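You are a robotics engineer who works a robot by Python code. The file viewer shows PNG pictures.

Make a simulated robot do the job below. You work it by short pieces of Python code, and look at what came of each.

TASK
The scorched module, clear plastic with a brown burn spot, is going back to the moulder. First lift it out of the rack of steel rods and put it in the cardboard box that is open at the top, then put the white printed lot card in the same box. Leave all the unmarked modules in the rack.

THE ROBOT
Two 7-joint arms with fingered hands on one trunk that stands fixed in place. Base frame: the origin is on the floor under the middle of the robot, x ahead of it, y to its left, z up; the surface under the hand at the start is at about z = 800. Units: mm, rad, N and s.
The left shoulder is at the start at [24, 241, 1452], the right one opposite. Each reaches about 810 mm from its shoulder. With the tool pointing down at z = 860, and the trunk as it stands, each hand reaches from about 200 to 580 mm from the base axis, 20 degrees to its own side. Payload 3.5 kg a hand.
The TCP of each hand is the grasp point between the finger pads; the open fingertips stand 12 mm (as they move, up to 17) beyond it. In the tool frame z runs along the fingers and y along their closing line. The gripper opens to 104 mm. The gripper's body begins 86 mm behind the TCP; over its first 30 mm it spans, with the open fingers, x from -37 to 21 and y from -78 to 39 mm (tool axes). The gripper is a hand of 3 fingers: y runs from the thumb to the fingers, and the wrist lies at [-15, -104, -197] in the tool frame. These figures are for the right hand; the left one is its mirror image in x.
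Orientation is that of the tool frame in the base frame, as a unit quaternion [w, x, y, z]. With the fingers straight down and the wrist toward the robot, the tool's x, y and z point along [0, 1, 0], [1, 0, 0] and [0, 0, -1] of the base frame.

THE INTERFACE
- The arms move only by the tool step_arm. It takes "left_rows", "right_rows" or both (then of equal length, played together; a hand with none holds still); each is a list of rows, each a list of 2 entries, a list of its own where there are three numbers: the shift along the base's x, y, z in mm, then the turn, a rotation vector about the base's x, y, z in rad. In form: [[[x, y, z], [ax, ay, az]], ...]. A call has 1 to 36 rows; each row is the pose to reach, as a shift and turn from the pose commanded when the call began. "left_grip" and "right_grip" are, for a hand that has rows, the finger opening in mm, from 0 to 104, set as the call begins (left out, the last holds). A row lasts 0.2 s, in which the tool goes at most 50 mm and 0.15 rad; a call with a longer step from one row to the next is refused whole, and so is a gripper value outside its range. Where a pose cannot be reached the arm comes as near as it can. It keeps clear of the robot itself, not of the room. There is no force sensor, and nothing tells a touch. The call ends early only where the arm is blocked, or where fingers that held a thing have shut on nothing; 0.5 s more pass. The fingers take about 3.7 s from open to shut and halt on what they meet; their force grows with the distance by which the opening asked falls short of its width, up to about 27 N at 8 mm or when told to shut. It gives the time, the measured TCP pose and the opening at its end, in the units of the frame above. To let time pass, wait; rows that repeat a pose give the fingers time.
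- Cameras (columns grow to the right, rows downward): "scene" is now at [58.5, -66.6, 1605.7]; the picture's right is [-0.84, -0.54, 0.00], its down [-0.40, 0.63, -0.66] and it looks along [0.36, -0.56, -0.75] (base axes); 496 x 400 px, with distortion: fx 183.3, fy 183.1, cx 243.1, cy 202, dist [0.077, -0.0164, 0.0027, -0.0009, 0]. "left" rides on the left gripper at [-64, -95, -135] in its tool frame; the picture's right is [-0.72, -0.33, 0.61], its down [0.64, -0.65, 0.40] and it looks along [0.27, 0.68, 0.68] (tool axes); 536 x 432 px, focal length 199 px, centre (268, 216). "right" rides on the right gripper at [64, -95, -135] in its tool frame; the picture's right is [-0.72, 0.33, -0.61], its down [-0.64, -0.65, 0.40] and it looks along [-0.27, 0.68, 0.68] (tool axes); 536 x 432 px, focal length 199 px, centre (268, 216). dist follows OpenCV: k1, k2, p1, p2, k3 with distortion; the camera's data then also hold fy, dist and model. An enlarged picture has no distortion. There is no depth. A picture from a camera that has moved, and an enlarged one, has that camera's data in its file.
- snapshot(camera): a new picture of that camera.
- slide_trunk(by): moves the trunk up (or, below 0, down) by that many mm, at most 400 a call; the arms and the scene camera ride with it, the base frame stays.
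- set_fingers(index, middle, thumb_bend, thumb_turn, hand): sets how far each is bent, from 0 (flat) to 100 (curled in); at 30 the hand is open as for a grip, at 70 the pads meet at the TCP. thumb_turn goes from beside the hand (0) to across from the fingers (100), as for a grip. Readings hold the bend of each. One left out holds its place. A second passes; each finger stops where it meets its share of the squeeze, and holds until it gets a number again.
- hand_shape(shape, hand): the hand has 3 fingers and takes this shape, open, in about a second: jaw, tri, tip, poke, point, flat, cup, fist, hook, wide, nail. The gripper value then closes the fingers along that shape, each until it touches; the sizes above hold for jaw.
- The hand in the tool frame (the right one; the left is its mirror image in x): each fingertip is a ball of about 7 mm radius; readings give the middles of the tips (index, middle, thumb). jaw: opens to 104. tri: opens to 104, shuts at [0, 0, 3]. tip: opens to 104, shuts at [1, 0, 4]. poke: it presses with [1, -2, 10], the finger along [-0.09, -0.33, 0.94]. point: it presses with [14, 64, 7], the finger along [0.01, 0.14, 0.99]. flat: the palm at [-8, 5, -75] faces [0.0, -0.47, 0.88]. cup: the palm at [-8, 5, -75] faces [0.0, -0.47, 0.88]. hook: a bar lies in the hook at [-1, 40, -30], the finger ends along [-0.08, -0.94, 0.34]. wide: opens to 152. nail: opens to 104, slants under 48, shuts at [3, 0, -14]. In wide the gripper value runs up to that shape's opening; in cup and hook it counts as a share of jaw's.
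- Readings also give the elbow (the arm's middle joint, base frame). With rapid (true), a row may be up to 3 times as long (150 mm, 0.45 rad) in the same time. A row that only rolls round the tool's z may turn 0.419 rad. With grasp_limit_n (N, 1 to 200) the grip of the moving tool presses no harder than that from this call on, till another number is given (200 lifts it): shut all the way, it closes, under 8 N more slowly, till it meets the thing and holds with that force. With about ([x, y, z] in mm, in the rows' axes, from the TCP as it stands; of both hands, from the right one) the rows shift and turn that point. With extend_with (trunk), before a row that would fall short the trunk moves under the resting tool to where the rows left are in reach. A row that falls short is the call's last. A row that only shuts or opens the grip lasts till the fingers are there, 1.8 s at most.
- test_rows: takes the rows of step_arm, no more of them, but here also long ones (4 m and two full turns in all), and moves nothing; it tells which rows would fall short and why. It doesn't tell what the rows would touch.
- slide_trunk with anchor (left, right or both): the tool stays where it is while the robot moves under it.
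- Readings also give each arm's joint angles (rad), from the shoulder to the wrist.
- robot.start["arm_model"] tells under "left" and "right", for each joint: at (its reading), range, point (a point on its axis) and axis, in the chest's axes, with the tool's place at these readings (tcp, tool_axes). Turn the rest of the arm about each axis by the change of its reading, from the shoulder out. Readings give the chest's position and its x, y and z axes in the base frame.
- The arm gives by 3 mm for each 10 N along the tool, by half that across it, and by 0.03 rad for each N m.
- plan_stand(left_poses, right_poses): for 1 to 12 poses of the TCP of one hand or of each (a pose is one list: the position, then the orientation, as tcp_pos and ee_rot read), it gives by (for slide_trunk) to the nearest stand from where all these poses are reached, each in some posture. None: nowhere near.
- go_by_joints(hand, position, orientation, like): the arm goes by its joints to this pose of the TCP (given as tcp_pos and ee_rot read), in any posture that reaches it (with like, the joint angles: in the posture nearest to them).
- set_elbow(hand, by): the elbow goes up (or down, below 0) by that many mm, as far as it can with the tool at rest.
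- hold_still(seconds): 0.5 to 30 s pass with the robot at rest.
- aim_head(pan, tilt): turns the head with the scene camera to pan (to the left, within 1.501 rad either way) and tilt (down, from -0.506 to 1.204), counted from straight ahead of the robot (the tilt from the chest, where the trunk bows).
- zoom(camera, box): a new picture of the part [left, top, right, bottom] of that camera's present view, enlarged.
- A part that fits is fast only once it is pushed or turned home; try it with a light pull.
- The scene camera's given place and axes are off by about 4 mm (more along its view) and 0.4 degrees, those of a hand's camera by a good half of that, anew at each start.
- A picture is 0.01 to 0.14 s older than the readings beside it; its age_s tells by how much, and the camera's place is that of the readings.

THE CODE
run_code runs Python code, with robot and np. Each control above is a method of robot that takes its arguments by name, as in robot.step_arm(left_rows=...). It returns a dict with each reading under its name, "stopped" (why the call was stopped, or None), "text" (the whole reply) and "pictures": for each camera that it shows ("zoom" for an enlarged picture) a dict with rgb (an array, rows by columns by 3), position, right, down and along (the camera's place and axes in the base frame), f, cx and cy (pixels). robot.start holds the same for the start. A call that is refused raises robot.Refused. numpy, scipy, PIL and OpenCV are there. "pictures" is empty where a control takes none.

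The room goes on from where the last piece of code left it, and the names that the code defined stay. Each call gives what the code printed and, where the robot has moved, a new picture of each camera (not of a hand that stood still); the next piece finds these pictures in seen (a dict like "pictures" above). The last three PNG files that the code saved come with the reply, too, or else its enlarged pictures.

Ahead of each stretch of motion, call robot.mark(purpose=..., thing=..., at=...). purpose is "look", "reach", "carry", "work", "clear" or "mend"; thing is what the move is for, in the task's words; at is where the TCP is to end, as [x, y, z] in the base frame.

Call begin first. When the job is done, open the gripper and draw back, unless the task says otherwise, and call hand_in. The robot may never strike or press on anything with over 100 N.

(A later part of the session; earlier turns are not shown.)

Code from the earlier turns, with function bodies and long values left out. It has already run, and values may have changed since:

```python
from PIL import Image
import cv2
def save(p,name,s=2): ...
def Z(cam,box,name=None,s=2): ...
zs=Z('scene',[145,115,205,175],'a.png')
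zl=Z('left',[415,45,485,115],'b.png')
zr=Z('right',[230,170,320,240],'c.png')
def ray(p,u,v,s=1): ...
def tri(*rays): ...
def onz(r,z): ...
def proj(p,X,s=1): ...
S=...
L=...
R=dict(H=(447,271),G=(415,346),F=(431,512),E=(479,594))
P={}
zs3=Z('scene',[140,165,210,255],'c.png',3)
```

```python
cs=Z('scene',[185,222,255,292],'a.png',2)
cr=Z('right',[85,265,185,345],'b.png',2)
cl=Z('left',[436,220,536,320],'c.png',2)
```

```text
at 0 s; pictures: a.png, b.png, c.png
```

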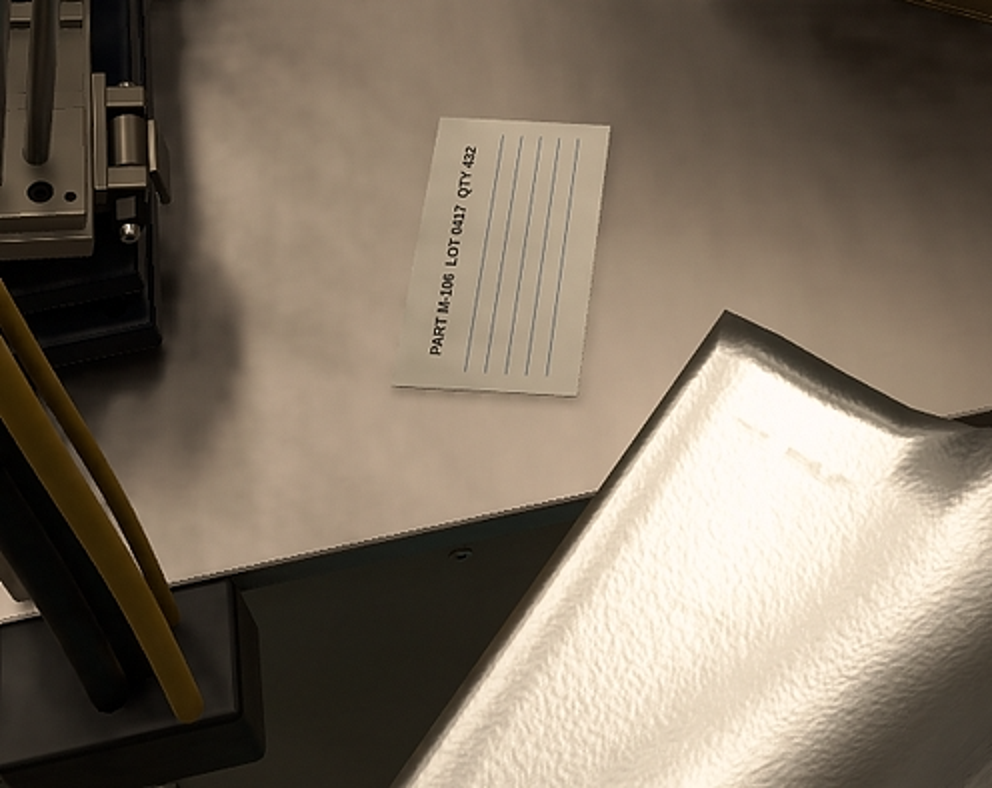

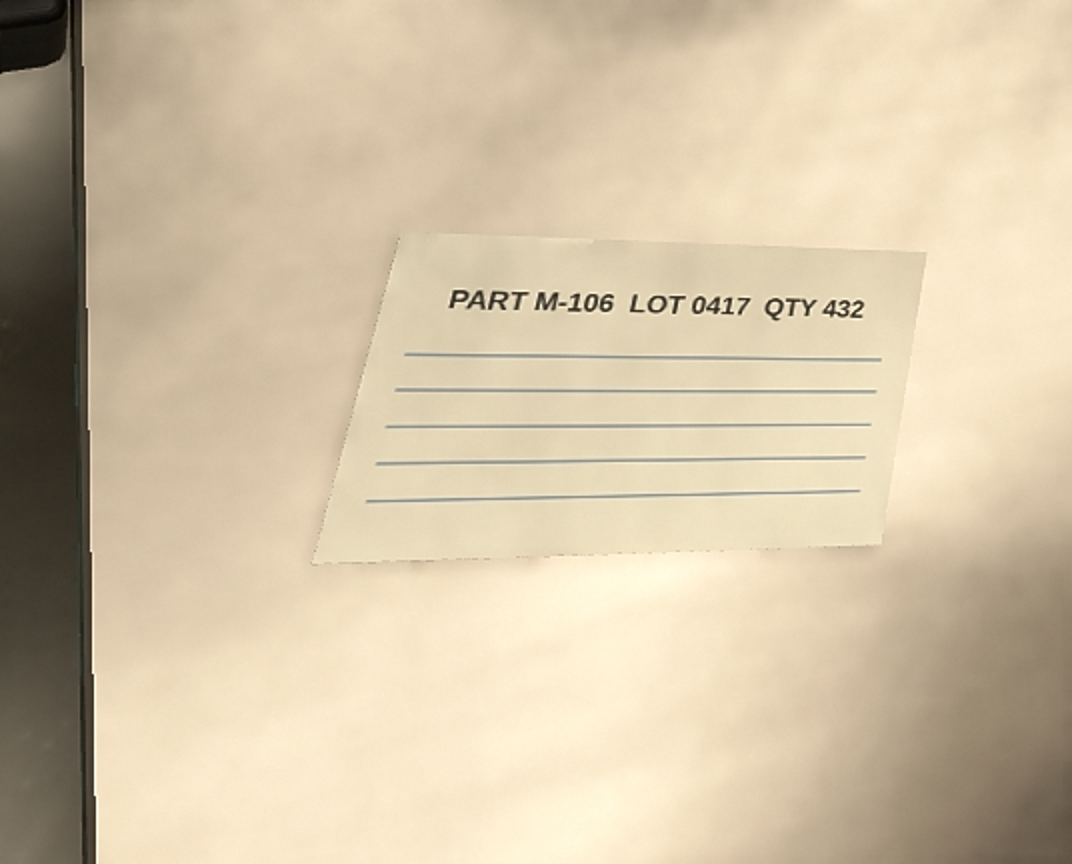

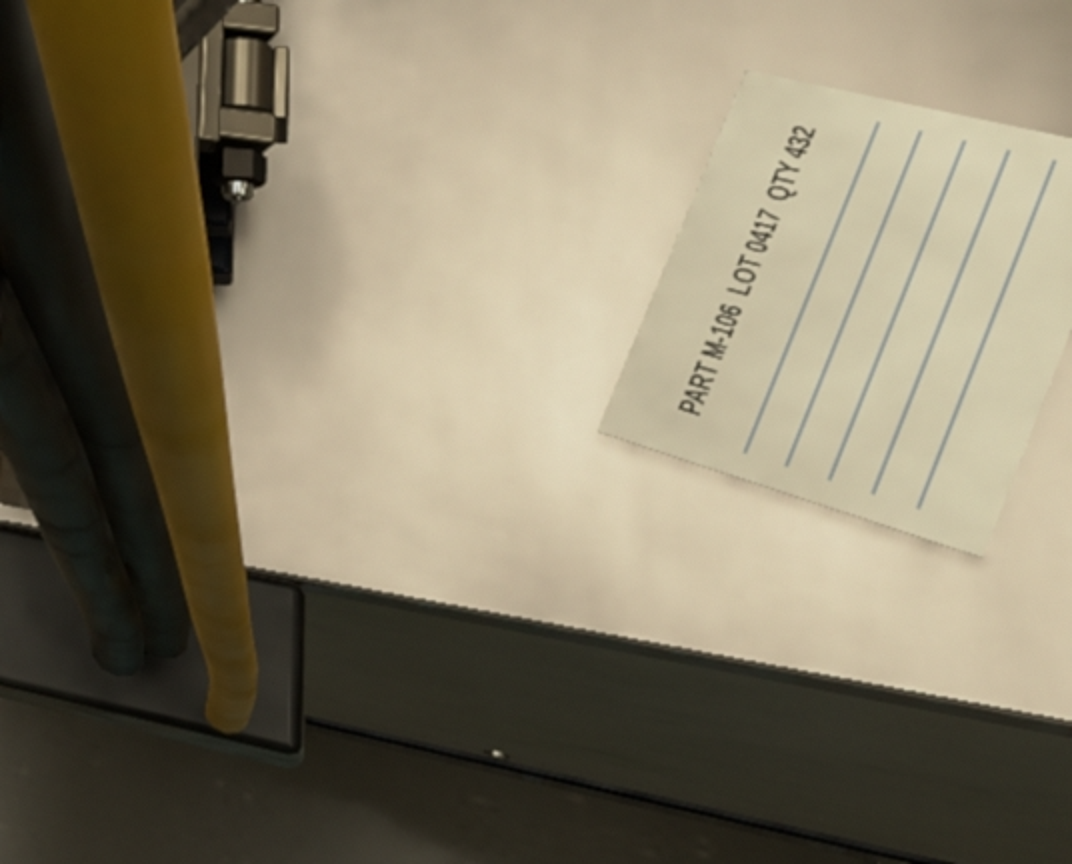

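```python
bs=Z('scene',[210,135,320,235],'a2.png',2)
br=Z('right',[160,290,350,432],'b2.png',2)
rr=Z('right',[125,170,245,260],'c2.png',2)
```

```text
at 0 s; pictures: a2.png, b2.png, c2.png
```

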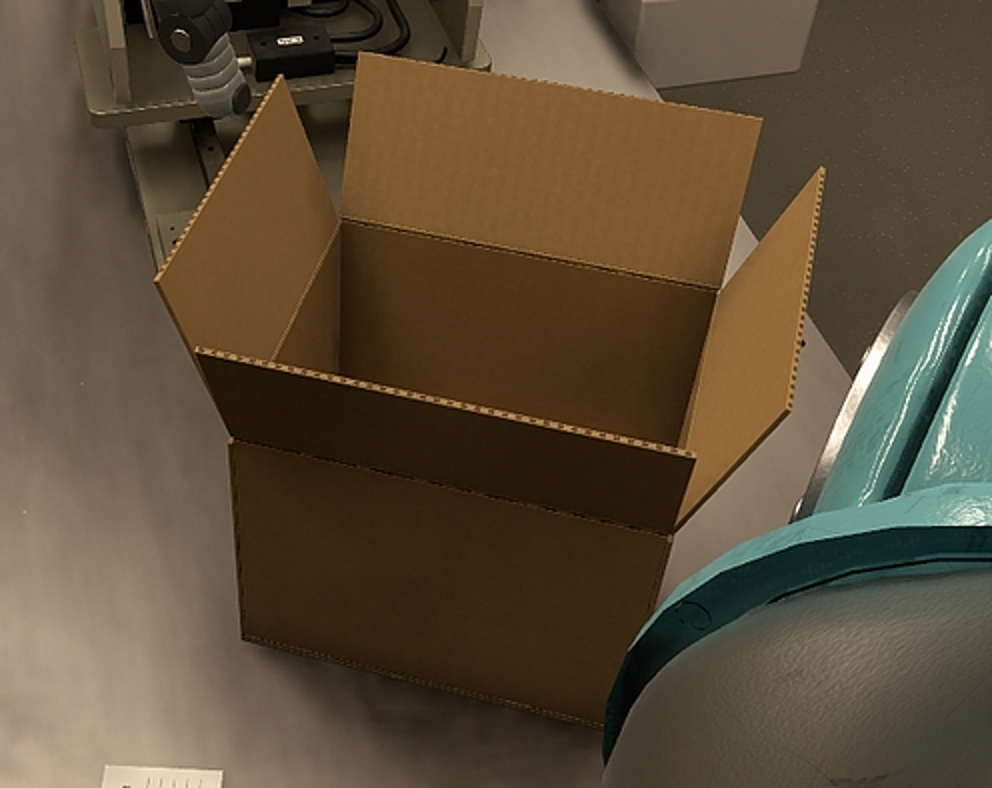

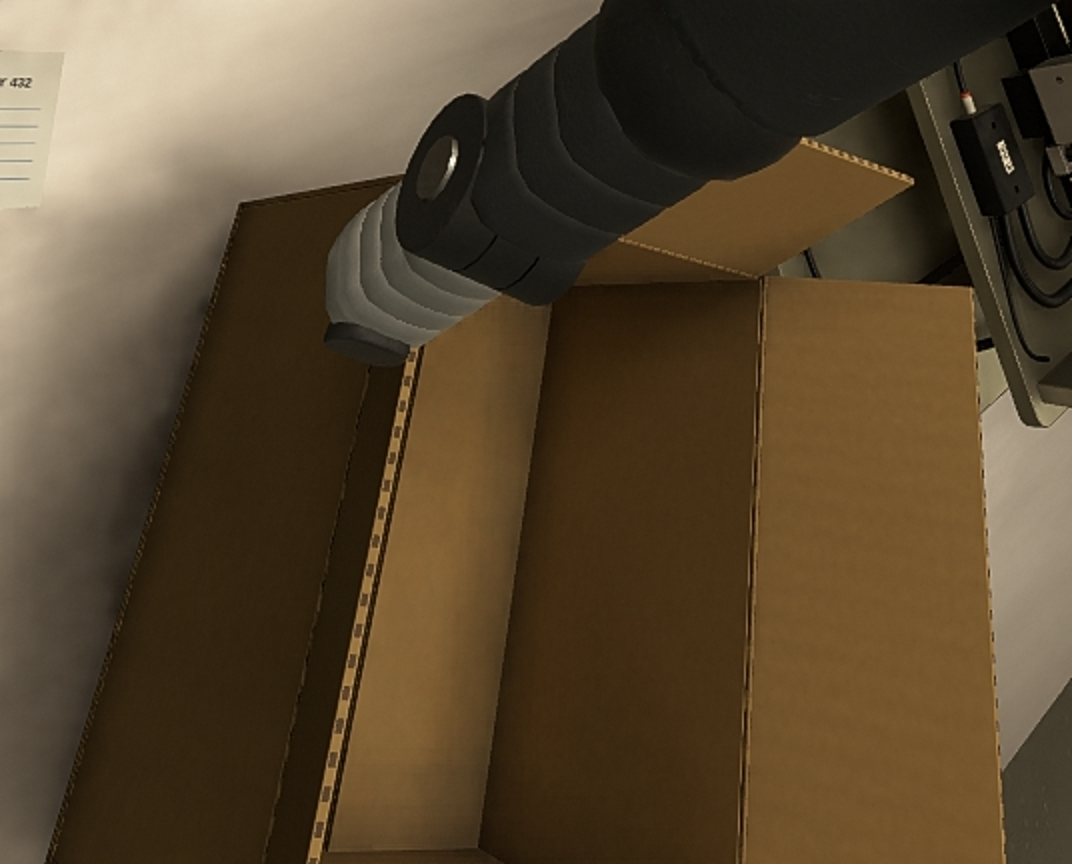

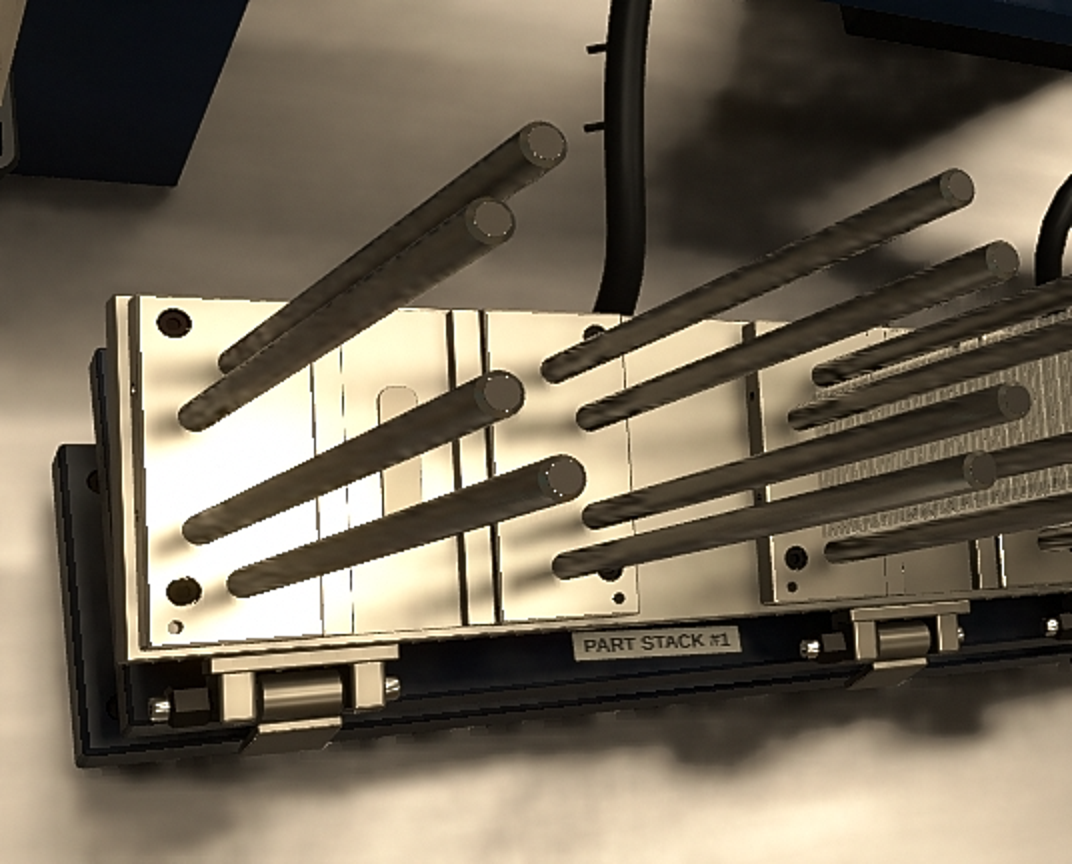

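```python
from scipy.optimize import least_squares
from scipy.spatial.transform import Rotation as Rot
OBS=[]
def add(cam,p,s,d,sig=0.7):
    q={k:v for k,v in p.items() if k!='rgb'}
    for k,(u,v) in d.items(): OBS.append((cam,q,k,(u+.5)/s-.5,(v+.5)/s-.5,sig))
def corr(p,e):
    q=dict(p); M=np.array([p['right'],p['down'],p['along']]).T
    U,_,Vt=np.linalg.svd(M);M=U@Vt
    q['position']=np.array(p['position'])+M@e[:3]
    M2=M@Rot.from_rotvec(e[3:]).as_matrix()
    q['right'],q['down'],q['along']=M2.T
    return q
add('scene',zs,2,S);add('left',zl,2,L);add('right',zr,2,R)
add('scene',cs,2,dict(k1=(392,386),k2=(440,117),k3=(610,126),k4=(577,396),l1a=(465,372),l1b=(503,135),l5a=(547,376),l5b=(579,139)))
add('right',cr,2,dict(k1=(399,234),k2=(927,253),k3=(882,544),k4=(312,564),l1a=(405,354),l1b=(882,360),l5a=(366,501),l5b=(860,491)))
add('left',cl,2,dict(k1=(598,431),k2=(746,70),k4=(986,557),l1a=(745,453),l1b=(879,122),l5a=(919,509),l5b=(1055,160)))
add('scene',zs3,3,dict(H1=(543,349),G1=(615,380),F1=(762,387),E1=(832,359),A1=(567,97),B1=(635,76),C1=(767,87),D1=(829,118),F1b=(741,962),E1b=(797,930),scr=(801,970)))
add('right',rr,2,dict(H1=(544,144),G1=(491,219),F1=(500,393),E1=(563,477),A1=(957,187),B1=(1002,259),C1=(1014,401),D1=(980,469),F1b=(198,530),E1b=(242,583),scr=(183,591)))
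add('scene',bs,2,dict(bx_nl_bot=(242,640),bx_fl_rim=(342,219),bx_fflap_l=(359,53),bx_lflap_f=(281,75)))
add('right',br,2,dict(bx_nl_bot=(240,203),bx_fl_rim=(763,278),bx_fflap_l=(973,288),bx_lflap_f=(914,181)))
cams=['scene','left','right']
ERR={c:np.zeros(6) for c in cams}
def BA(extra=None,verbose=True):
    names=sorted({o[2] for o in OBS})
    names=[n for n in names if sum(o[2]==n for o in OBS)>1]
    X0=[tri(*[ray(corr(o[1],ERR[o[0]]),o[3],o[4]) for o in OBS if o[2]==n])[0] for n in names]
    idx={n:i for i,n in enumerate(names)}
    sg={'scene':np.array([2.5,2.5,4,.004,.004,.004]),'left':np.array([1.4,1.4,2,.0025,.0025,.0025]),'right':np.array([1.4,1.4,2,.0025,.0025,.0025])}
    sgv=np.concatenate([sg[c] for c in cams])
    def f(x):
        e=(x[:18]*sgv).reshape(3,6);X=x[18:].reshape(-1,3);r=list(x[:18]);cache={}
        for c,p,k,u,v,s in OBS:
            if k not in idx: continue
            if id(p) not in cache: cache[id(p)]=corr(p,e[cams.index(c)])
            r+=list((proj(cache[id(p)],X[idx[k]])-[u,v])/s)
        if extra: r+=list(extra({n:X[i] for n,i in idx.items()}))
        return np.array(r)
    x0=np.concatenate([np.concatenate([ERR[c] for c in cams])/sgv,np.ravel(X0)])
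    sol=least_squares(f,x0,loss='soft_l1',f_scale=2,max_nfev=30)
    e=(sol.x[:18]*sgv).reshape(3,6)
    for c,ee in zip(cams,e): ERR[c]=ee
    X={n:sol.x[18:].reshape(-1,3)[i] for n,i in idx.items()}
    if verbose:
        print('rms',np.sqrt(np.mean(sol.fun[18:]**2)),'max',np.abs(sol.fun[18:]).max())
        for c in cams: print(c,ERR[c].round(4))
    return X
np.set_printoptions(suppress=True,precision=3,linewidth=150)
X=BA()
for n in X: print(n,X[n].round(1))
d=X['F1']-X['F1b'];print(d/np.linalg.norm(d),np.linalg.norm(d));d=X['E1']-X['E1b'];print(d/np.linalg.norm(d))
```

```text
rms 0.42610650275905193 max 3.30284445631589
scene [ 1.153 -2.036 -0.272 -0.002  0.003  0.004]
left [-0.288  0.65  -1.739 -0.001  0.002 -0.001]
right [-0.339 -0.346  3.023  0.002  0.002  0.   ]
A [ 713.6 -487.  1185.6]
A1 [ 575.1 -347.5 1184.9]
B [ 708.9 -505.  1182.7]
B1 [ 571.5 -366.7 1180.3]
C [ 687.9 -530.3 1171. ]
C1 [ 548.7 -390.4 1169.9]
D [ 668.5 -533.4 1166.9]
D1 [ 530.2 -393.7 1164.9]
E [ 600.7 -465.6 1166.2]
E1 [ 461.1 -325.1 1165.3]
E1b [ 511.5 -273.8  914.9]
F [ 603.9 -446.1 1171.3]
F1 [ 464.4 -305.8 1170.2]
F1b [ 515.4 -254.5  918.8]
G [ 627.4 -423.  1180.5]
G1 [ 487.2 -282.6 1180.7]
H [ 646.4 -419.5 1185. ]
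H1 [ 507.4 -279.1 1183.5]
bx_fflap_l [ 511.3 -825.1 1086.2]
bx_fl_rim [ 495.6 -777.4  986.2]
bx_lflap_f [ 536.5 -767.8 1090.7]
bx_nl_bot [ 438.  -556.3  788. ]
c1 [ 716.  -494.8 1171.9]
c2 [ 678.4 -531.6 1155.7]
c3 [ 643.  -496.3 1154.9]
c4 [ 678.4 -457.5 1172.5]
k1 [ 391.2 -310.6  789.7]
k2 [ 454.  -423.3  789.4]
k3 [ 387.  -460.8  788.8]
k4 [ 324.1 -348.   790.9]
l1a [ 369.5 -331.7  790. ]
l1b [ 424.4 -430.9  789.7]
l5a [ 339.7 -348.   790.5]
l5b [ 394.8 -447.3  789.4]
scr [ 499.3 -263.8  915. ]
spot [ 683.3 -491.9 1167. ]
[-0.195 -0.196  0.961] 261.52552227176153
[-0.194 -0.197  0.961]
at 0 s; pictures: none, as the robot has not moved
```

```python
def C(cam,p): return corr(p,ERR[cam])
bsc=C('scene',bs)
print('rim',[onz(ray(bsc,*uv,2),986) for uv in [(231,439),(342,219),(720,290),(673,535)]])
print('near flap',[onz(ray(bsc,*uv,2),1088) for uv in [(197,350),(695,455)]])
print('far flap',[onz(ray(bsc,*uv,2),1086) for uv in [(359,53),(762,119)]])
print('left flap',[onz(ray(bsc,*uv,2),1090) for uv in [(157,279),(281,75)]])
print('right flap',[onz(ray(bsc,*uv,2),1088) for uv in [(789,411),(823,167)]])
print('edge',[onz(ray(C('scene',cs),*uv,2),789) for uv in [(175,583),(597,491),(990,408)]],[onz(ray(C('right',cr),*uv,2),789) for uv in [(82,0),(96,860)]],[onz(ray(C('left',cl),*uv,2),789) for uv in [(250,567),(1070,719)]])
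s0=robot.start['pictures']
r0=C('right',s0['right'])
print('post',[onz(ray(r0,*uv,3),789) for uv in [(327,738),(285,740),(272,800),(190,812)]])
def quat(M):
    q=Rot.from_matrix(M).as_quat();return [q[3],q[0],q[1],q[2]]
def mat(q): return Rot.from_quat([q[1],q[2],q[3],q[0]]).as_matrix()
a=np.array([1,-1,0])/2**.5; n=np.array([-.195,-.195,.9612]); n/=np.linalg.norm(n); w=np.cross(n,a); print(w)
M0=np.array([-a,w,-n]).T
cen=np.array([658,-475,1172.])
def rowto(st,pos,M,hand='right'):
    return [list(map(float,np.array(pos)-st[hand+'_tcp_pos'])),list(map(float,Rot.from_matrix(M@mat(st[hand+'_ee_rot']).T).as_rotvec()))]
for ph in (0,10,15,20,25,30,35):
    M=M0@Rot.from_euler('y',-ph,degrees=True).as_matrix()
    print(ph,M[:,2],robot.test_rows(right_rows=[rowto(robot.start,cen,M)])['text'])
    print('   ',robot.plan_stand(right_poses=[list(map(float,list(cen)+quat(M)))])['text'])
```

```text
rim [array([ 437.1, -559.1,  986. ]), array([ 495.3, -778.4,  986. ]), array([ 242.5, -847.2,  986. ]), array([ 182. , -630.2,  986. ])]
near flap [array([ 428.3, -523.6, 1088. ]), array([ 173.7, -592.8, 1088. ])]
far flap [array([ 511.6, -824.5, 1086. ]), array([ 255.1, -894.5, 1086. ])]
left flap [array([ 480.3, -557.9, 1090. ]), array([ 537.1, -768.6, 1090. ])]
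right flap [array([ 145.4, -647.8, 1088. ]), array([ 204.1, -862.1, 1088. ])]
edge [array([ 411.1, -203.1,  789. ]), array([ 294.7, -320. ,  789. ]), array([ 179.3, -434.2,  789. ])] [array([ 399. , -216.5,  789. ]), array([ 261.2, -354.3,  789. ])] [array([ 405.4, -209.7,  789. ]), array([ 287.3, -328.4,  789. ])]
post [array([ 458.8, -206.5,  789. ]), array([ 438.4, -184. ,  789. ]), array([ 393.1, -215.9,  789. ]), array([ 356.4, -180.7,  789. ])]
[0.68  0.68  0.276]
0 [ 0.195  0.195 -0.961] right hand would fall short: row 1 (row 1: joint 7 at its end (1 is at the shoulder); short by 246.0 mm and 0.576 rad; no clear posture reaches the last pose from here; with extend_with the robot looks for a place from which the rows are in reach)
right fingertips at the last pose, as now bent (base frame): [[694.0, -432.0, 1186.0], [706.0, -443.0, 1185.0], [618.0, -516.0, 1154.0]]
    by: None
10 [ 0.315  0.069 -0.947] right hand would fall short: row 1 (row 1: joint 7 at its end (1 is at the shoulder); short by 224.0 mm and 0.524 rad; no clear posture reaches the last pose from here; it does with the tool turned by [-0.349, -0.349, -0.14] rad about the base axes; with extend_with the robot looks for a place from which the rows are in reach)
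right fingertips at the last pose, as now bent (base frame): [[694.0, -432.0, 1185.0], [706.0, -444.0, 1187.0], [618.0, -516.0, 1154.0]]
    by: None
15 [ 0.371  0.005 -0.928] right hand would fall short: row 1 (row 1: joint 7 at its end (1 is at the shoulder); short by 214.0 mm and 0.506 rad; the last pose is in reach with the trunk moved by -100.0 mm; with extend_with the robot looks for a place from which the rows are in reach)
right fingertips at the last pose, as now bent (base frame): [[695.0, -432.0, 1184.0], [706.0, -444.0, 1188.0], [618.0, -516.0, 1154.0]]
    by: None
20 [ 0.425 -0.059 -0.903] right hand would fall short: row 1 (row 1: joint 7 at its end (1 is at the shoulder); short by 202.0 mm and 0.471 rad; the last pose is in reach with the trunk moved by -50.0 mm; with extend_with the robot looks for a place from which the rows are in reach)
right fingertips at the last pose, as now bent (base frame): [[695.0, -432.0, 1184.0], [706.0, -444.0, 1189.0], [619.0, -516.0, 1154.0]]
    by: None
25 [ 0.476 -0.122 -0.871] right hand would fall short: row 1 (row 1: joint 1 at its end (1 is at the shoulder); short by 50.0 mm and 0.122 rad; another posture of the arm reaches the last pose; with extend_with the robot looks for a place from which the rows are in reach)
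right fingertips at the last pose, as now bent (base frame): [[695.0, -432.0, 1183.0], [706.0, -444.0, 1190.0], [619.0, -516.0, 1154.0]]
    by: -200.0
30 [ 0.522 -0.185 -0.832] right hand would fall short: row 1 (row 1: joint 1 at its end (1 is at the shoulder); short by 45.0 mm and 0.105 rad; another posture of the arm reaches the last pose; with extend_with the robot looks for a place from which the rows are in reach)
right fingertips at the last pose, as now bent (base frame): [[696.0, -433.0, 1183.0], [706.0, -444.0, 1191.0], [619.0, -516.0, 1154.0]]
    by: -200.0
35 [ 0.565 -0.246 -0.787] every row is in reach
right fingertips at the last pose, as now bent (base frame): [[696.0, -433.0, 1183.0], [705.0, -444.0, 1192.0], [619.0, -516.0, 1155.0]]
    by: -200.0
at 0 s; pictures: scene
```

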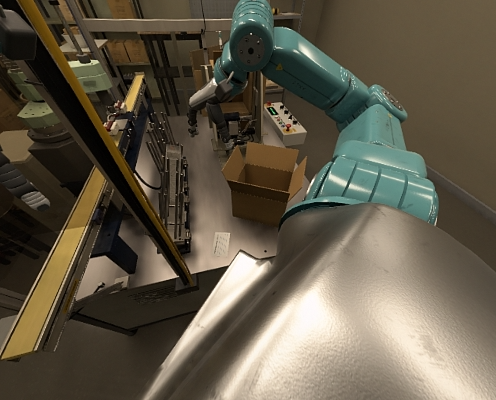

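```python
AM=robot.start['arm_model']
def FK(q,st=None,hand='right',dz=0,full=False):
    st=st or robot.start; m=AM[hand]
    Rm=np.eye(3);t=np.zeros(3);pts=[]
    for i in range(7):
        p=np.array(m['point'][i]);ax=np.array(m['axis'][i]);ax=ax/np.linalg.norm(ax)
        pts.append(Rm@p+t)
        Ri=cv2.Rodrigues(ax*(q[i]-m['at'][i]))[0]
        t=Rm@(p-Ri@p)+t;Rm=Rm@Ri
    Cm=np.array(st['chest axes']).T;c=np.array(st['chest position'])+[0,0,dz]
    pos=Cm@(Rm@np.array(m['tcp'])+t)+c;M=Cm@Rm@np.array(m['tool_axes']).T
    if full: return pos,M,np.array([Cm@p+c for p in pts])
    return pos,M
q0=np.array(robot.start['right_joint angles'])
p,M,pts=FK(q0,full=True);print(p,M,pts)
lim=np.array(AM['right']['range'])
def IK(pos,M,qi,st=None,dz=0,hand='right',wq=0.3):
    def f(q):
        p,Mm=FK(q,st,hand,dz)
        return np.concatenate([p-pos,300*cv2.Rodrigues(Mm@M.T)[0].ravel(),wq*(q-qi)])
    s=least_squares(f,np.clip(qi,lim[:,0]+.011,lim[:,1]-.011),bounds=(lim[:,0]+.01,lim[:,1]-.01),max_nfev=60)
    return s.x,np.linalg.norm(s.fun[:6])
rng=np.random.default_rng(0)
for ph in (10,15,20,25,30,35):
    M=M0@Rot.from_euler('y',-ph,degrees=True).as_matrix()
    for dz in (0,-150):
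        q,e=IK(cen,M,q0,dz=dz)
        pts=FK(q,dz=dz,full=True)[2]
        print(ph,dz,q.round(2),round(e,1),pts[3].round(),pts[5].round(),np.linalg.norm(pts[5]-pts[1]).round())
```

```text
[ 361.546 -392.373 1358.473] [[-0.001  1.    -0.   ]
 [ 1.     0.001 -0.   ]
 [-0.    -0.    -1.   ]] [[  24.767 -173.892 1451.452]
 [  24.794 -240.892 1451.452]
 [  24.393 -330.602 1439.836]
 [  48.631 -541.902 1426.215]
 [ 126.07  -514.852 1471.414]
 [ 257.207 -407.49  1555.841]
 [ 290.239 -407.481 1511.91 ]]
10 0 [-1.14  2.49 -0.    1.03 -2.12 -0.69 -2.2 ] 77.3 [ 257. -423. 1523.] [ 469. -523. 1371.] 533.0
10 -150 [-1.14  2.54  0.    0.61 -2.39 -1.   -1.73] 30.7 [ 264. -411. 1376.] [ 504. -549. 1334.] 571.0
15 0 [-1.14  2.5  -0.    1.06 -2.03 -0.64 -2.33] 67.7 [ 257. -421. 1523.] [ 468. -518. 1366.] 530.0
15 -150 [-1.14  2.55  0.    0.62 -2.37 -0.94 -1.79] 17.8 [ 265. -409. 1376.] [ 506. -545. 1331.] 570.0
20 0 [-1.14  2.5  -0.    1.09 -1.92 -0.59 -2.48] 59.1 [ 258. -420. 1523.] [ 466. -512. 1359.] 526.0
20 -150 [-1.14  2.55  0.    0.64 -2.34 -0.88 -1.87] 5.3 [ 266. -408. 1377.] [ 507. -542. 1327.] 569.0
25 0 [-1.14  2.51 -0.    1.13 -1.78 -0.55 -2.66] 51.9 [ 259. -419. 1524.] [ 463. -505. 1352.] 521.0
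25 -150 [-1.08  2.49  0.14  0.77 -2.48 -0.72 -1.94] 0.0 [ 254. -419. 1387.] [ 502. -533. 1321.] 559.0
30 0 [ 1.55  0.82 -2.24  0.75 -2.85 -0.44 -2.16] 0.0 [ 246. -446. 1427.] [ 492. -520. 1315.] 561.0
30 -150 [-1.01  2.46  0.16  0.93 -2.44 -0.56 -2.09] 0.0 [ 242. -427. 1401.] [ 492. -520. 1315.] 544.0
35 0 [ 1.53  0.89 -2.13  0.88 -2.85 -0.29 -2.3 ] 0.0 [ 233. -459. 1425.] [ 482. -508. 1307.] 549.0
35 -150 [-0.97  2.39  0.26  1.06 -2.48 -0.39 -2.21] 0.0 [ 228. -441. 1403.] [ 482. -508. 1307.] 530.0
at 0 s; pictures: none, as the robot has not moved
```

```python
def allIK(pos,M,dz=0,N=40,st=None):
    out=[]
    for i in range(N):
        qi=rng.uniform(lim[:,0],lim[:,1]);qi[1]=rng.uniform(0,1.4);qi[0]=rng.uniform(-.5,2)
        q,e=IK(pos,M,qi,dz=dz,st=st,wq=0.05)
        if e<0.5:
            pts=FK(q,st,dz=dz,full=True)[2]
            out.append((np.minimum(q-lim[:,0],lim[:,1]-q).min(),q,pts))
    return out
for ph in (18,22,26):
    M=M0@Rot.from_euler('y',-ph,degrees=True).as_matrix()
    for dz in (0,-130):
        o=allIK(cen,M,dz,30)
        print(ph,dz,len(o))
        for m,q,pts in sorted(o,key=lambda t:t[1][2])[::3]: print('   ',round(m,2),q.round(2),pts[3].round(),np.linalg.norm(pts[5]-pts[1]).round())
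```

```text
18 0 0
18 -130 27
    0.01 [ 1.62  0.57 -2.55  0.04 -2.85 -1.13 -1.62] [ 287. -391. 1307.] 581.0
    0.32 [ 1.59  0.73 -1.52  0.36 -0.79  1.02  1.67] [ 268. -421. 1324.] 581.0
    0.32 [ 1.52  0.72 -1.16  0.36  2.01 -1.06 -1.43] [ 269. -420. 1316.] 581.0
    0.32 [ 1.46  0.7  -0.84  0.36  1.72 -1.11 -1.41] [ 271. -418. 1311.] 581.0
    0.32 [ 1.42  0.65 -0.49  0.36  1.4  -1.17 -1.41] [ 274. -413. 1305.] 581.0
    0.32 [ 1.4   0.6  -0.18  0.36  1.11 -1.23 -1.43] [ 277. -408. 1302.] 581.0
    0.32 [ 1.39  0.58 -0.03  0.36  0.97 -1.25 -1.44] [ 279. -405. 1302.] 581.0
    0.32 [ 1.51  0.41  1.14  0.36 -0.2  -1.33 -1.65] [ 292. -384. 1315.] 581.0
    0.32 [1.7  0.42 2.11 0.36 1.94 1.21 1.34] [ 290. -386. 1338.] 581.0
22 0 22
    0.03 [ 1.44  0.64 -2.33  0.29 -2.83 -0.81 -1.93] [ 273. -405. 1395.] 582.0
    0.25 [ 1.29  0.67 -1.33  0.28 -0.72  0.84  1.39] [ 269. -407. 1384.] 582.0
    0.26 [ 1.26  0.67 -1.14  0.29  2.24 -0.86 -1.73] [ 268. -407. 1382.] 582.0
    0.26 [ 1.2   0.63 -0.69  0.29  1.8  -0.91 -1.69] [ 269. -405. 1377.] 582.0
    0.26 [ 1.19  0.62 -0.58  0.29  1.7  -0.93 -1.69] [ 269. -404. 1376.] 582.0
    0.26 [ 1.16  0.57 -0.14  0.29  1.28 -0.99 -1.69] [ 271. -399. 1373.] 582.0
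    0.26 [ 1.17  0.51  0.28  0.29  0.87 -1.05 -1.73] [ 274. -394. 1372.] 582.0
    0.07 [ 1.34  0.49  1.73  0.11 -0.56 -1.   -1.91] [ 269. -408. 1385.] 582.0
22 -130 19
    0.61 [ 1.46  0.85 -1.19  0.65 -1.15  0.92  1.83] [ 244. -450. 1304.] 568.0
    0.61 [ 1.4   0.83 -1.03  0.65  1.85 -0.96 -1.29] [ 245. -447. 1296.] 568.0
    0.61 [ 1.31  0.78 -0.69  0.65 -1.56  1.05  1.87] [ 251. -439. 1281.] 568.0
    0.61 [ 1.28  0.75 -0.58  0.65  1.49 -1.08 -1.27] [ 253. -435. 1276.] 568.0
    0.61 [ 1.23  0.64 -0.16  0.65  1.13 -1.21 -1.31] [ 264. -417. 1262.] 568.0
    0.61 [ 1.25  0.47  0.36  0.65  0.63 -1.35 -1.43] [ 283. -387. 1259.] 568.0
    0.59 [1.73 0.27 1.98 0.65 2.13 1.25 1.16] [ 307. -348. 1352.] 568.0
26 0 24
    0.14 [ 1.56  0.74 -2.42  0.6  -2.7  -0.6  -2.11] [ 260. -430. 1425.] 571.0
    0.04 [ 1.54  0.76 -2.32  0.6  -2.82 -0.59 -2.06] [ 258. -432. 1422.] 571.0
    0.56 [ 1.35  0.82 -1.7   0.6  -0.4   0.6   1.36] [ 245. -441. 1396.] 571.0
    0.56 [ 1.17  0.8  -1.12  0.6  -0.99  0.69  1.54] [ 240. -438. 1371.] 571.0
    0.56 [ 1.15  0.79 -1.05  0.6  -1.06  0.7   1.55] [ 240. -437. 1367.] 571.0
    0.56 [ 1.08  0.75 -0.78  0.6   1.84 -0.76 -1.55] [ 240. -432. 1356.] 571.0
    0.56 [ 1.02  0.69 -0.49  0.6  -1.56  0.85  1.61] [ 242. -422. 1344.] 571.0
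    0.56 [ 1.    0.65 -0.32  0.6   1.43 -0.89 -1.54] [ 245. -416. 1338.] 571.0
26 -130 22
    0.09 [ 1.93  0.83 -2.47  0.81  0.02  0.6   1.43] [ 237. -450. 1375.] 556.0
    0.77 [ 1.63  0.93 -1.68  0.81 -0.82  0.69  1.8 ] [ 227. -466. 1327.] 556.0
    0.77 [ 1.3   0.88 -0.91  0.81  1.72 -0.9  -1.21] [ 232. -458. 1281.] 556.0
    0.77 [ 1.2   0.8  -0.58  0.81  1.46 -1.01 -1.21] [ 239. -446. 1261.] 556.0
    0.77 [ 1.12  0.64 -0.12  0.81 -2.06  1.18  1.88] [ 255. -419. 1239.] 556.0
    0.04 [-1.11  2.48  0.15  0.81 -2.43 -0.67 -2.02] [ 254. -422. 1401.] 556.0
    0.05 [1.47 0.17 1.33 0.81 2.82 1.41 1.28] [ 316. -320. 1296.] 556.0
    0.57 [1.71 0.18 1.87 0.81 2.29 1.27 1.07] [ 315. -322. 1350.] 556.0
at 0 s; pictures: none, as the robot has not moved
```

```python
from PIL import ImageDraw
def overlay(p,name,sph,s=2,lines=()):
    im=Image.fromarray(np.asarray(p['rgb']).astype('uint8'));im=im.resize((im.width*s,im.height*s),Image.BICUBIC);d=ImageDraw.Draw(im)
    for c,r in sph:
        c=np.array(c,float);v=c-p['position']
        if v@p['along']<=0: continue
        Ld=np.linalg.norm(v);v/=Ld
        u=proj(p,c,s);d.ellipse([u[0]-2,u[1]-2,u[0]+2,u[1]+2],fill='red')
        if r>0 and r<Ld:
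            e1=np.cross(v,[0.1,0.2,1]);e1/=np.linalg.norm(e1);e2=np.cross(v,e1);re=r*Ld/np.sqrt(Ld**2-r**2)
            d.line([tuple(proj(p,c+re*(np.cos(t)*e1+np.sin(t)*e2),s)) for t in np.linspace(0,6.2832,40)],fill='yellow')
    for A,B in lines:
        d.line([tuple(proj(p,np.array(A)+(np.array(B)-np.array(A))*t,s)) for t in np.linspace(0,1,10)],fill='cyan')
    im.save(name)
p,M,pts=FK(q0,full=True)
sph=[(pts[3],50),(pts[4],45),((pts[4]+pts[5])/2,45),(pts[5],45),(pts[6],40),(p+M@[64,-95,-135],25)]+[(np.array(robot.start['right_tcp_pos'])+M@t,7) for t in np.array(robot.start['right_fingertips'])]
za=Z('scene',[170,0,420,190]);overlay(C('scene',za),'a.png',sph,2)
zb=Z('scene',[175,50,265,155]);overlay(C('scene',zb),'b.png',sph[4:],3)
zc=Z('right',[205,180,345,350]);overlay(C('right',zc),'c.png',sph[6:],3)
```

```text
at 0 s; pictures: a.png, b.png, c.png
```

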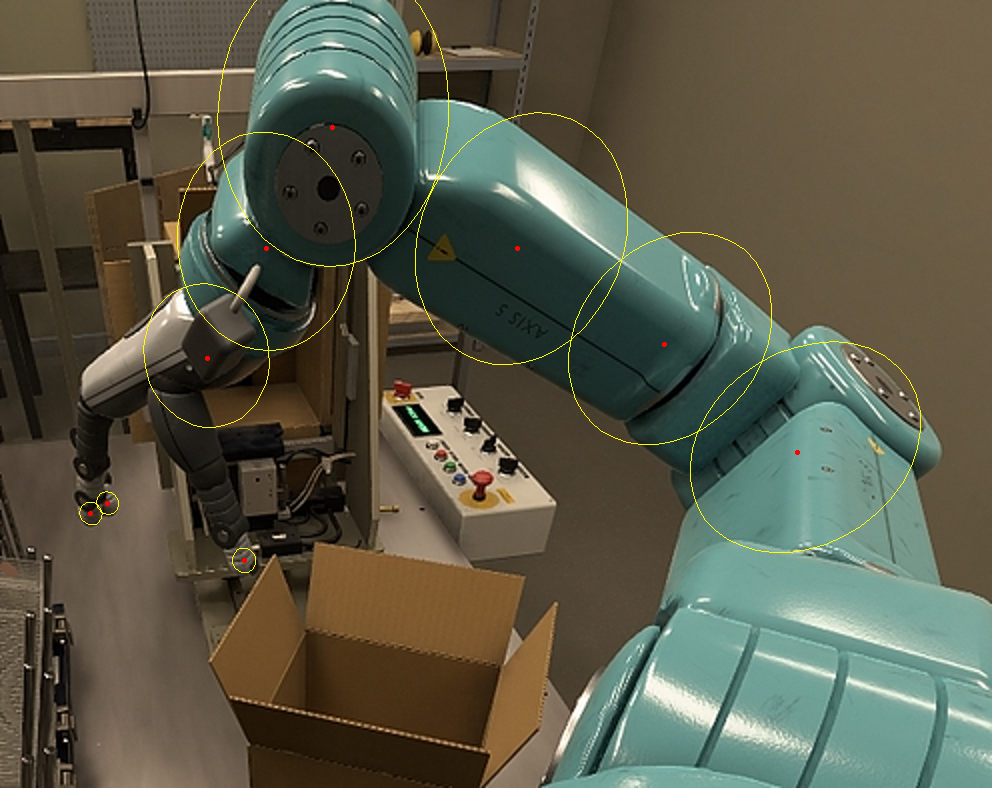

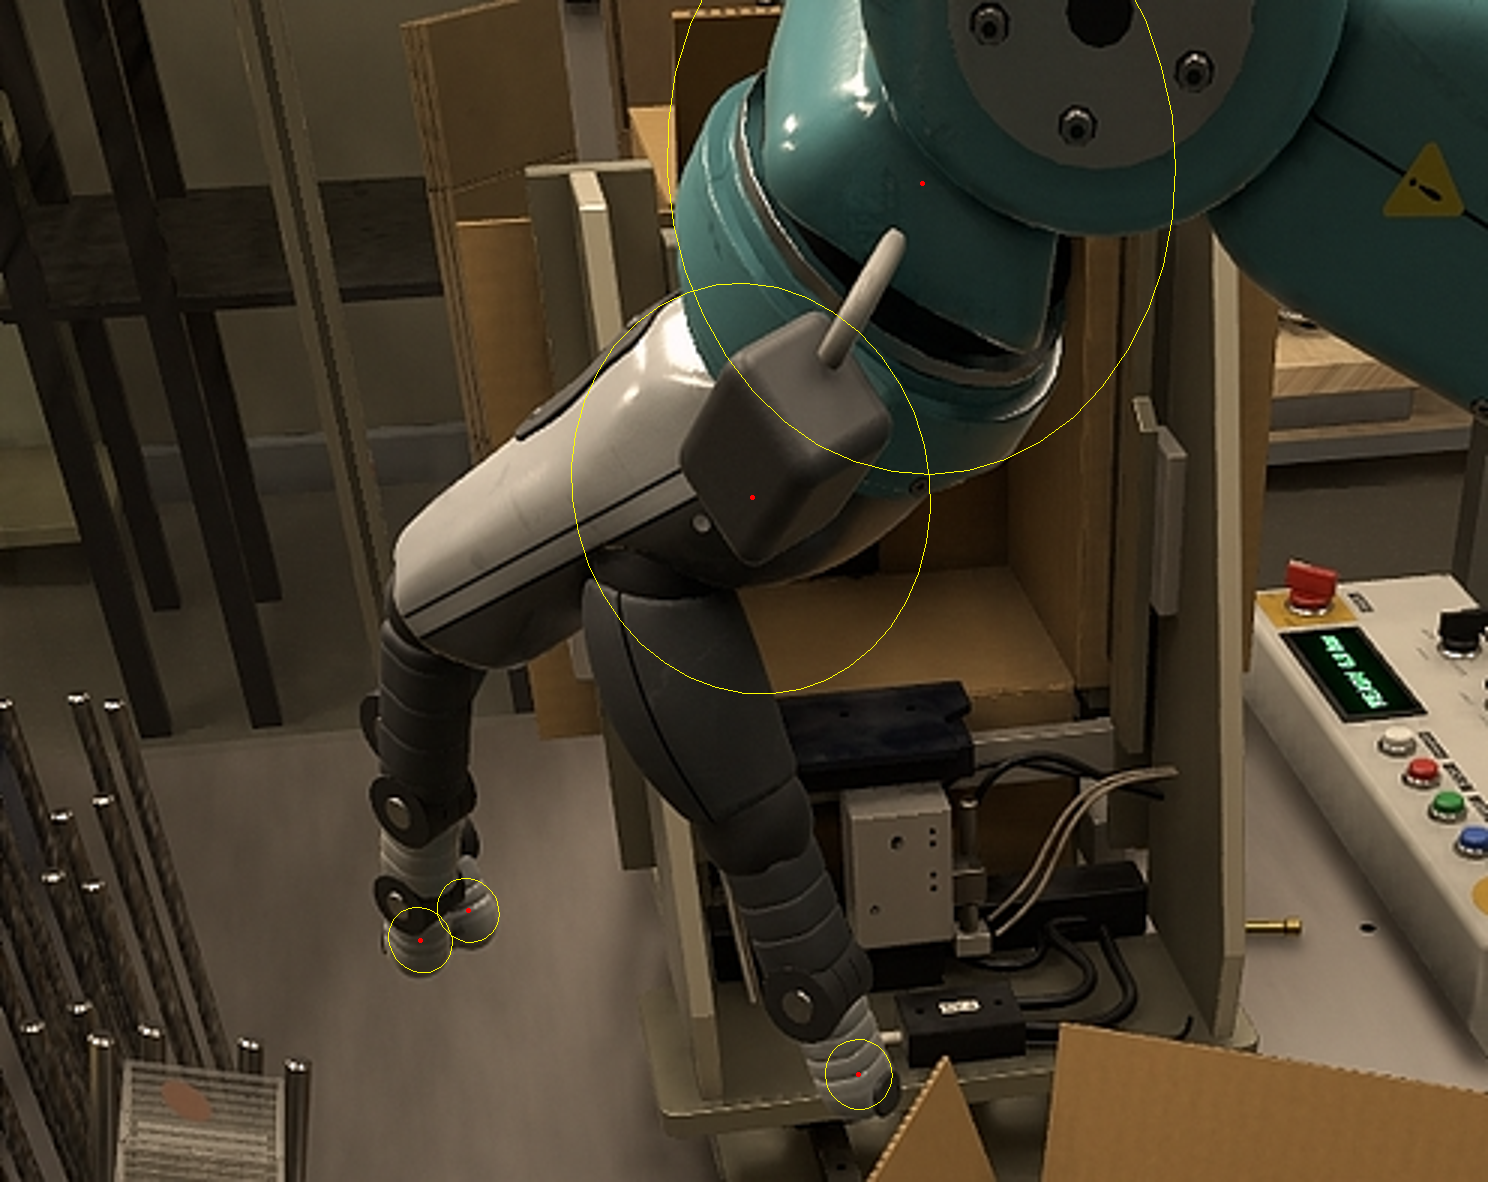

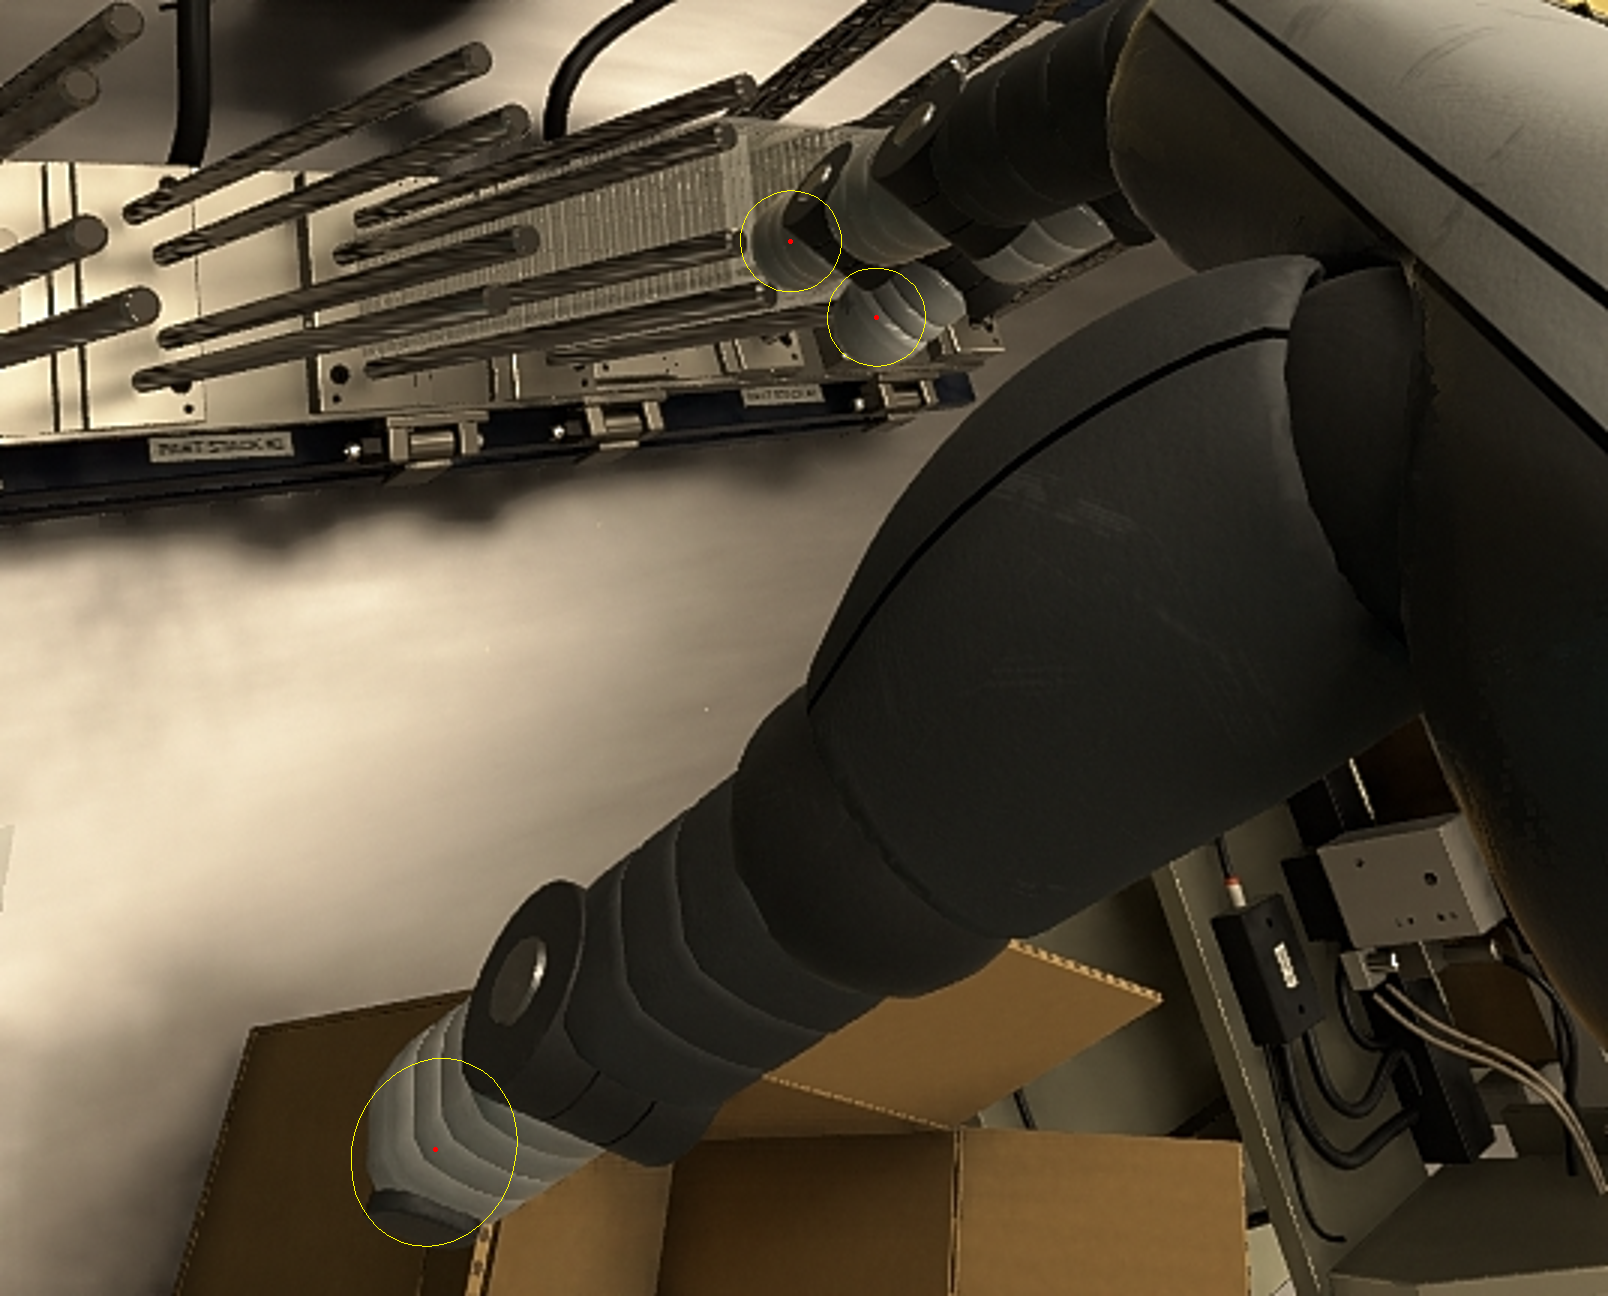

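```python
from scipy.optimize import minimize
RIM=np.array([[437,-559,986],[495,-778,986],[242,-847,986],[182,-630,986.]])
FL=[np.array([[480,-558,1090],[537,-769,1090.]]),np.array([[512,-825,1086],[255,-895,1086.]]),np.array([[204,-862,1088],[145,-648,1088.]]),np.array([[174,-593,1088],[428,-524,1088.]])]
def mkrects(RIM,FL,zb):
    rects=[]
    for i in range(4):
        A,B=RIM[i],RIM[(i+1)%4];u=(B-A);lu=np.linalg.norm(u);u=u/lu
        rects.append((A,u,lu,np.array([0,0,-1.]),A[2]-zb))
        v=FL[i].mean(0)-(A+B)/2;v-=u*(v@u);lv=np.linalg.norm(v);rects.append((A,u,lu,v/lv,lv))
    return rects
rects=mkrects(RIM,FL,790)
def drect(Pn):
    out=[]
    for A,u,lu,v,lv in rects:
        D=Pn-A;out.append(np.linalg.norm(D-np.outer(np.clip(D@u,0,lu),u)-np.outer(np.clip(D@v,0,lv),v),axis=1))
    return np.min(out,0)
HAND=[([64,-95,-135],14),([68,-106,-146],18),([72,-120,-165],8),([-15,-71,-153],38),([-15,-50,-126],38),([-8,-20,-100],30),([-5,15,-80],28),([0,35,-55],22),([0,45,-25],16),([0,40,0],10),([0,-40,0],10),([0,-35,-35],16),([0,-25,-65],20)]
def body(q,dz=0,st=None):
    p,M,pts=FK(q,st,dz=dz,full=True)
    Pn=[pts[2]+(pts[3]-pts[2])*t for t in (.33,.66,1)]+[(pts[3]+pts[4])/2]+[pts[4]+(pts[5]-pts[4])*t for t in np.linspace(0,1,9)]
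    r=[52,52,60,45]+[40]*8+[52]
    for c,rr_ in HAND: Pn.append(p+M@c);r.append(rr_)
    return np.array(Pn),np.array(r),p,M
bu=(RIM[0]-RIM[3]);bu/=np.linalg.norm(bu);bv=np.cross([0,0,1],bu);bc=RIM.mean(0);print(bu,bv,bc)
def inside(P): d=P-bc;return np.minimum(130-abs(d@bu),112-abs(d@bv))
modT=np.array([[sx*53*np.cos(.42),sy*28,8-sx*53*np.sin(.42)] for sx in(-1,1) for sy in(-1,1)])
def solvebox(dz,qi,held=modT,marg=20):
    def cons(q):
        Pn,r,p,M=body(q,dz)
        return np.concatenate([drect(Pn)-r-marg,inside(p+held@M.T)-marg,inside(Pn[13:])-r[13:]-marg*.5,[(-M[2,2]-.75)*200]])/100
    s=minimize(lambda q:FK(q,dz=dz)[0][2]/100,qi,constraints={'type':'ineq','fun':cons},bounds=list(zip(lim[:,0]+.08,lim[:,1]-.08)),method='SLSQP',options={'maxiter':80})
    return s.x,s.fun*100,cons(s.x).min()*100
for dz in (-100,-150,-200,-250,-300,-400):
    res=[]
    for yaw in (-40,-70):
        M=Rot.from_euler('z',yaw,degrees=True).as_matrix()@mat([0,.707,.707,0])@Rot.from_euler('x',15,degrees=True).as_matrix()
        qi,e=IK([320,-720,930],M,np.array([1.2,1,-2.2,.8,0,.8,1.5]),dz=dz)
        res.append(solvebox(dz,qi))
    for q,z,c in res:
        p,M,pts=FK(q,dz=dz,full=True);print(dz,round(c),q.round(2),p.round(),'y',M[:,1].round(2),'z',M[:,2].round(2),'el',pts[3].round(),'wr',pts[5].round())
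```

```text
[0.963 0.268 0.   ] [-0.268  0.963  0.   ] [ 339.  -703.5  986. ]
-100 0 [ 0.94  1.04 -2.49  0.44  0.04  0.56  2.92] [ 282. -696.  842.] y [ 0.54 -0.76 -0.37] z [-0.17  0.33 -0.93] el [ 146. -492. 1232.] wr [ 247. -691. 1063.]
-100 0 [ 1.07  1.1  -2.49  0.66  2.77 -0.51  0.32] [ 270. -674.  838.] y [ 0.31 -0.84 -0.44] z [-0.15  0.41 -0.9 ] el [ 146. -502. 1257.] wr [ 252. -672. 1061.]
-150 0 [ 1.13  1.14 -2.49  0.58 -0.2   0.61  2.92] [ 284. -696.  829.] y [ 0.6  -0.69 -0.41] z [-0.23  0.34 -0.91] el [ 142. -508. 1220.] wr [ 255. -701. 1051.]
-150 0 [ 1.22  1.19 -2.49  0.73  2.59 -0.6   0.39] [ 272. -683.  826.] y [ 0.3  -0.83 -0.46] z [-0.15  0.44 -0.89] el [ 137. -514. 1234.] wr [ 256. -687. 1049.]
-200 0 [ 1.37  1.26 -2.49  0.72 -0.49  0.66  2.92] [ 288. -704.  824.] y [ 0.68 -0.61 -0.4 ] z [-0.27  0.3  -0.91] el [ 127. -522. 1206.] wr [ 260. -710. 1046.]
-200 -64 [ 1.4   1.23 -2.48  0.79 -0.39  1.01  2.84] [ 277. -592.  834.] y [ 0.68 -0.29 -0.67] z [-0.44  0.57 -0.69] el [ 137. -519. 1207.] wr [ 284. -685. 1037.]
-250 0 [ 1.64  1.34 -2.49  0.77 -0.77  0.82  2.64] [ 290. -717.  833.] y [ 0.85 -0.32 -0.41] z [-0.39  0.12 -0.91] el [ 112. -531. 1184.] wr [ 273. -721. 1057.]
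-250 -58 [ 1.69  1.39 -2.49  0.96 -0.66  1.04  2.79] [ 275. -604.  832.] y [ 0.79 -0.19 -0.58] z [-0.44  0.49 -0.75] el [  97. -535. 1186.] wr [ 273. -694. 1037.]
-300 -103 [ 2.12  1.43 -2.49  0.87 -1.52  1.64  2.88] [ 178. -702.  911.] y [ 0.46 -0.3  -0.84] z [-0.83  0.18 -0.52] el [  87. -537. 1162.] wr [ 290. -721. 1104.]
-300 0 [ 1.88  1.34 -2.49  0.64 -0.92  1.12  2.19] [ 284. -743.  865.] y [ 0.88  0.05 -0.46] z [-0.46 -0.1  -0.88] el [ 115. -530. 1156.] wr [ 284. -743. 1089.]
-400 0 [ 2.48  1.27 -2.49  0.52 -1.26  1.57  2.17] [ 282. -744.  950.] y [ 0.91  0.09 -0.41] z [-0.4  -0.1  -0.91] el [ 109. -524. 1119.] wr [ 267. -748. 1173.]
-400 0 [ 2.18  1.04 -2.49  0.51 -1.21  1.4   2.92] [ 384. -702.  938.] y [ 0.79 -0.44 -0.42] z [-0.44  0.05 -0.89] el [ 177. -492. 1127.] wr [ 383. -679. 1160.]
at 0 s; pictures: none, as the robot has not moved
```

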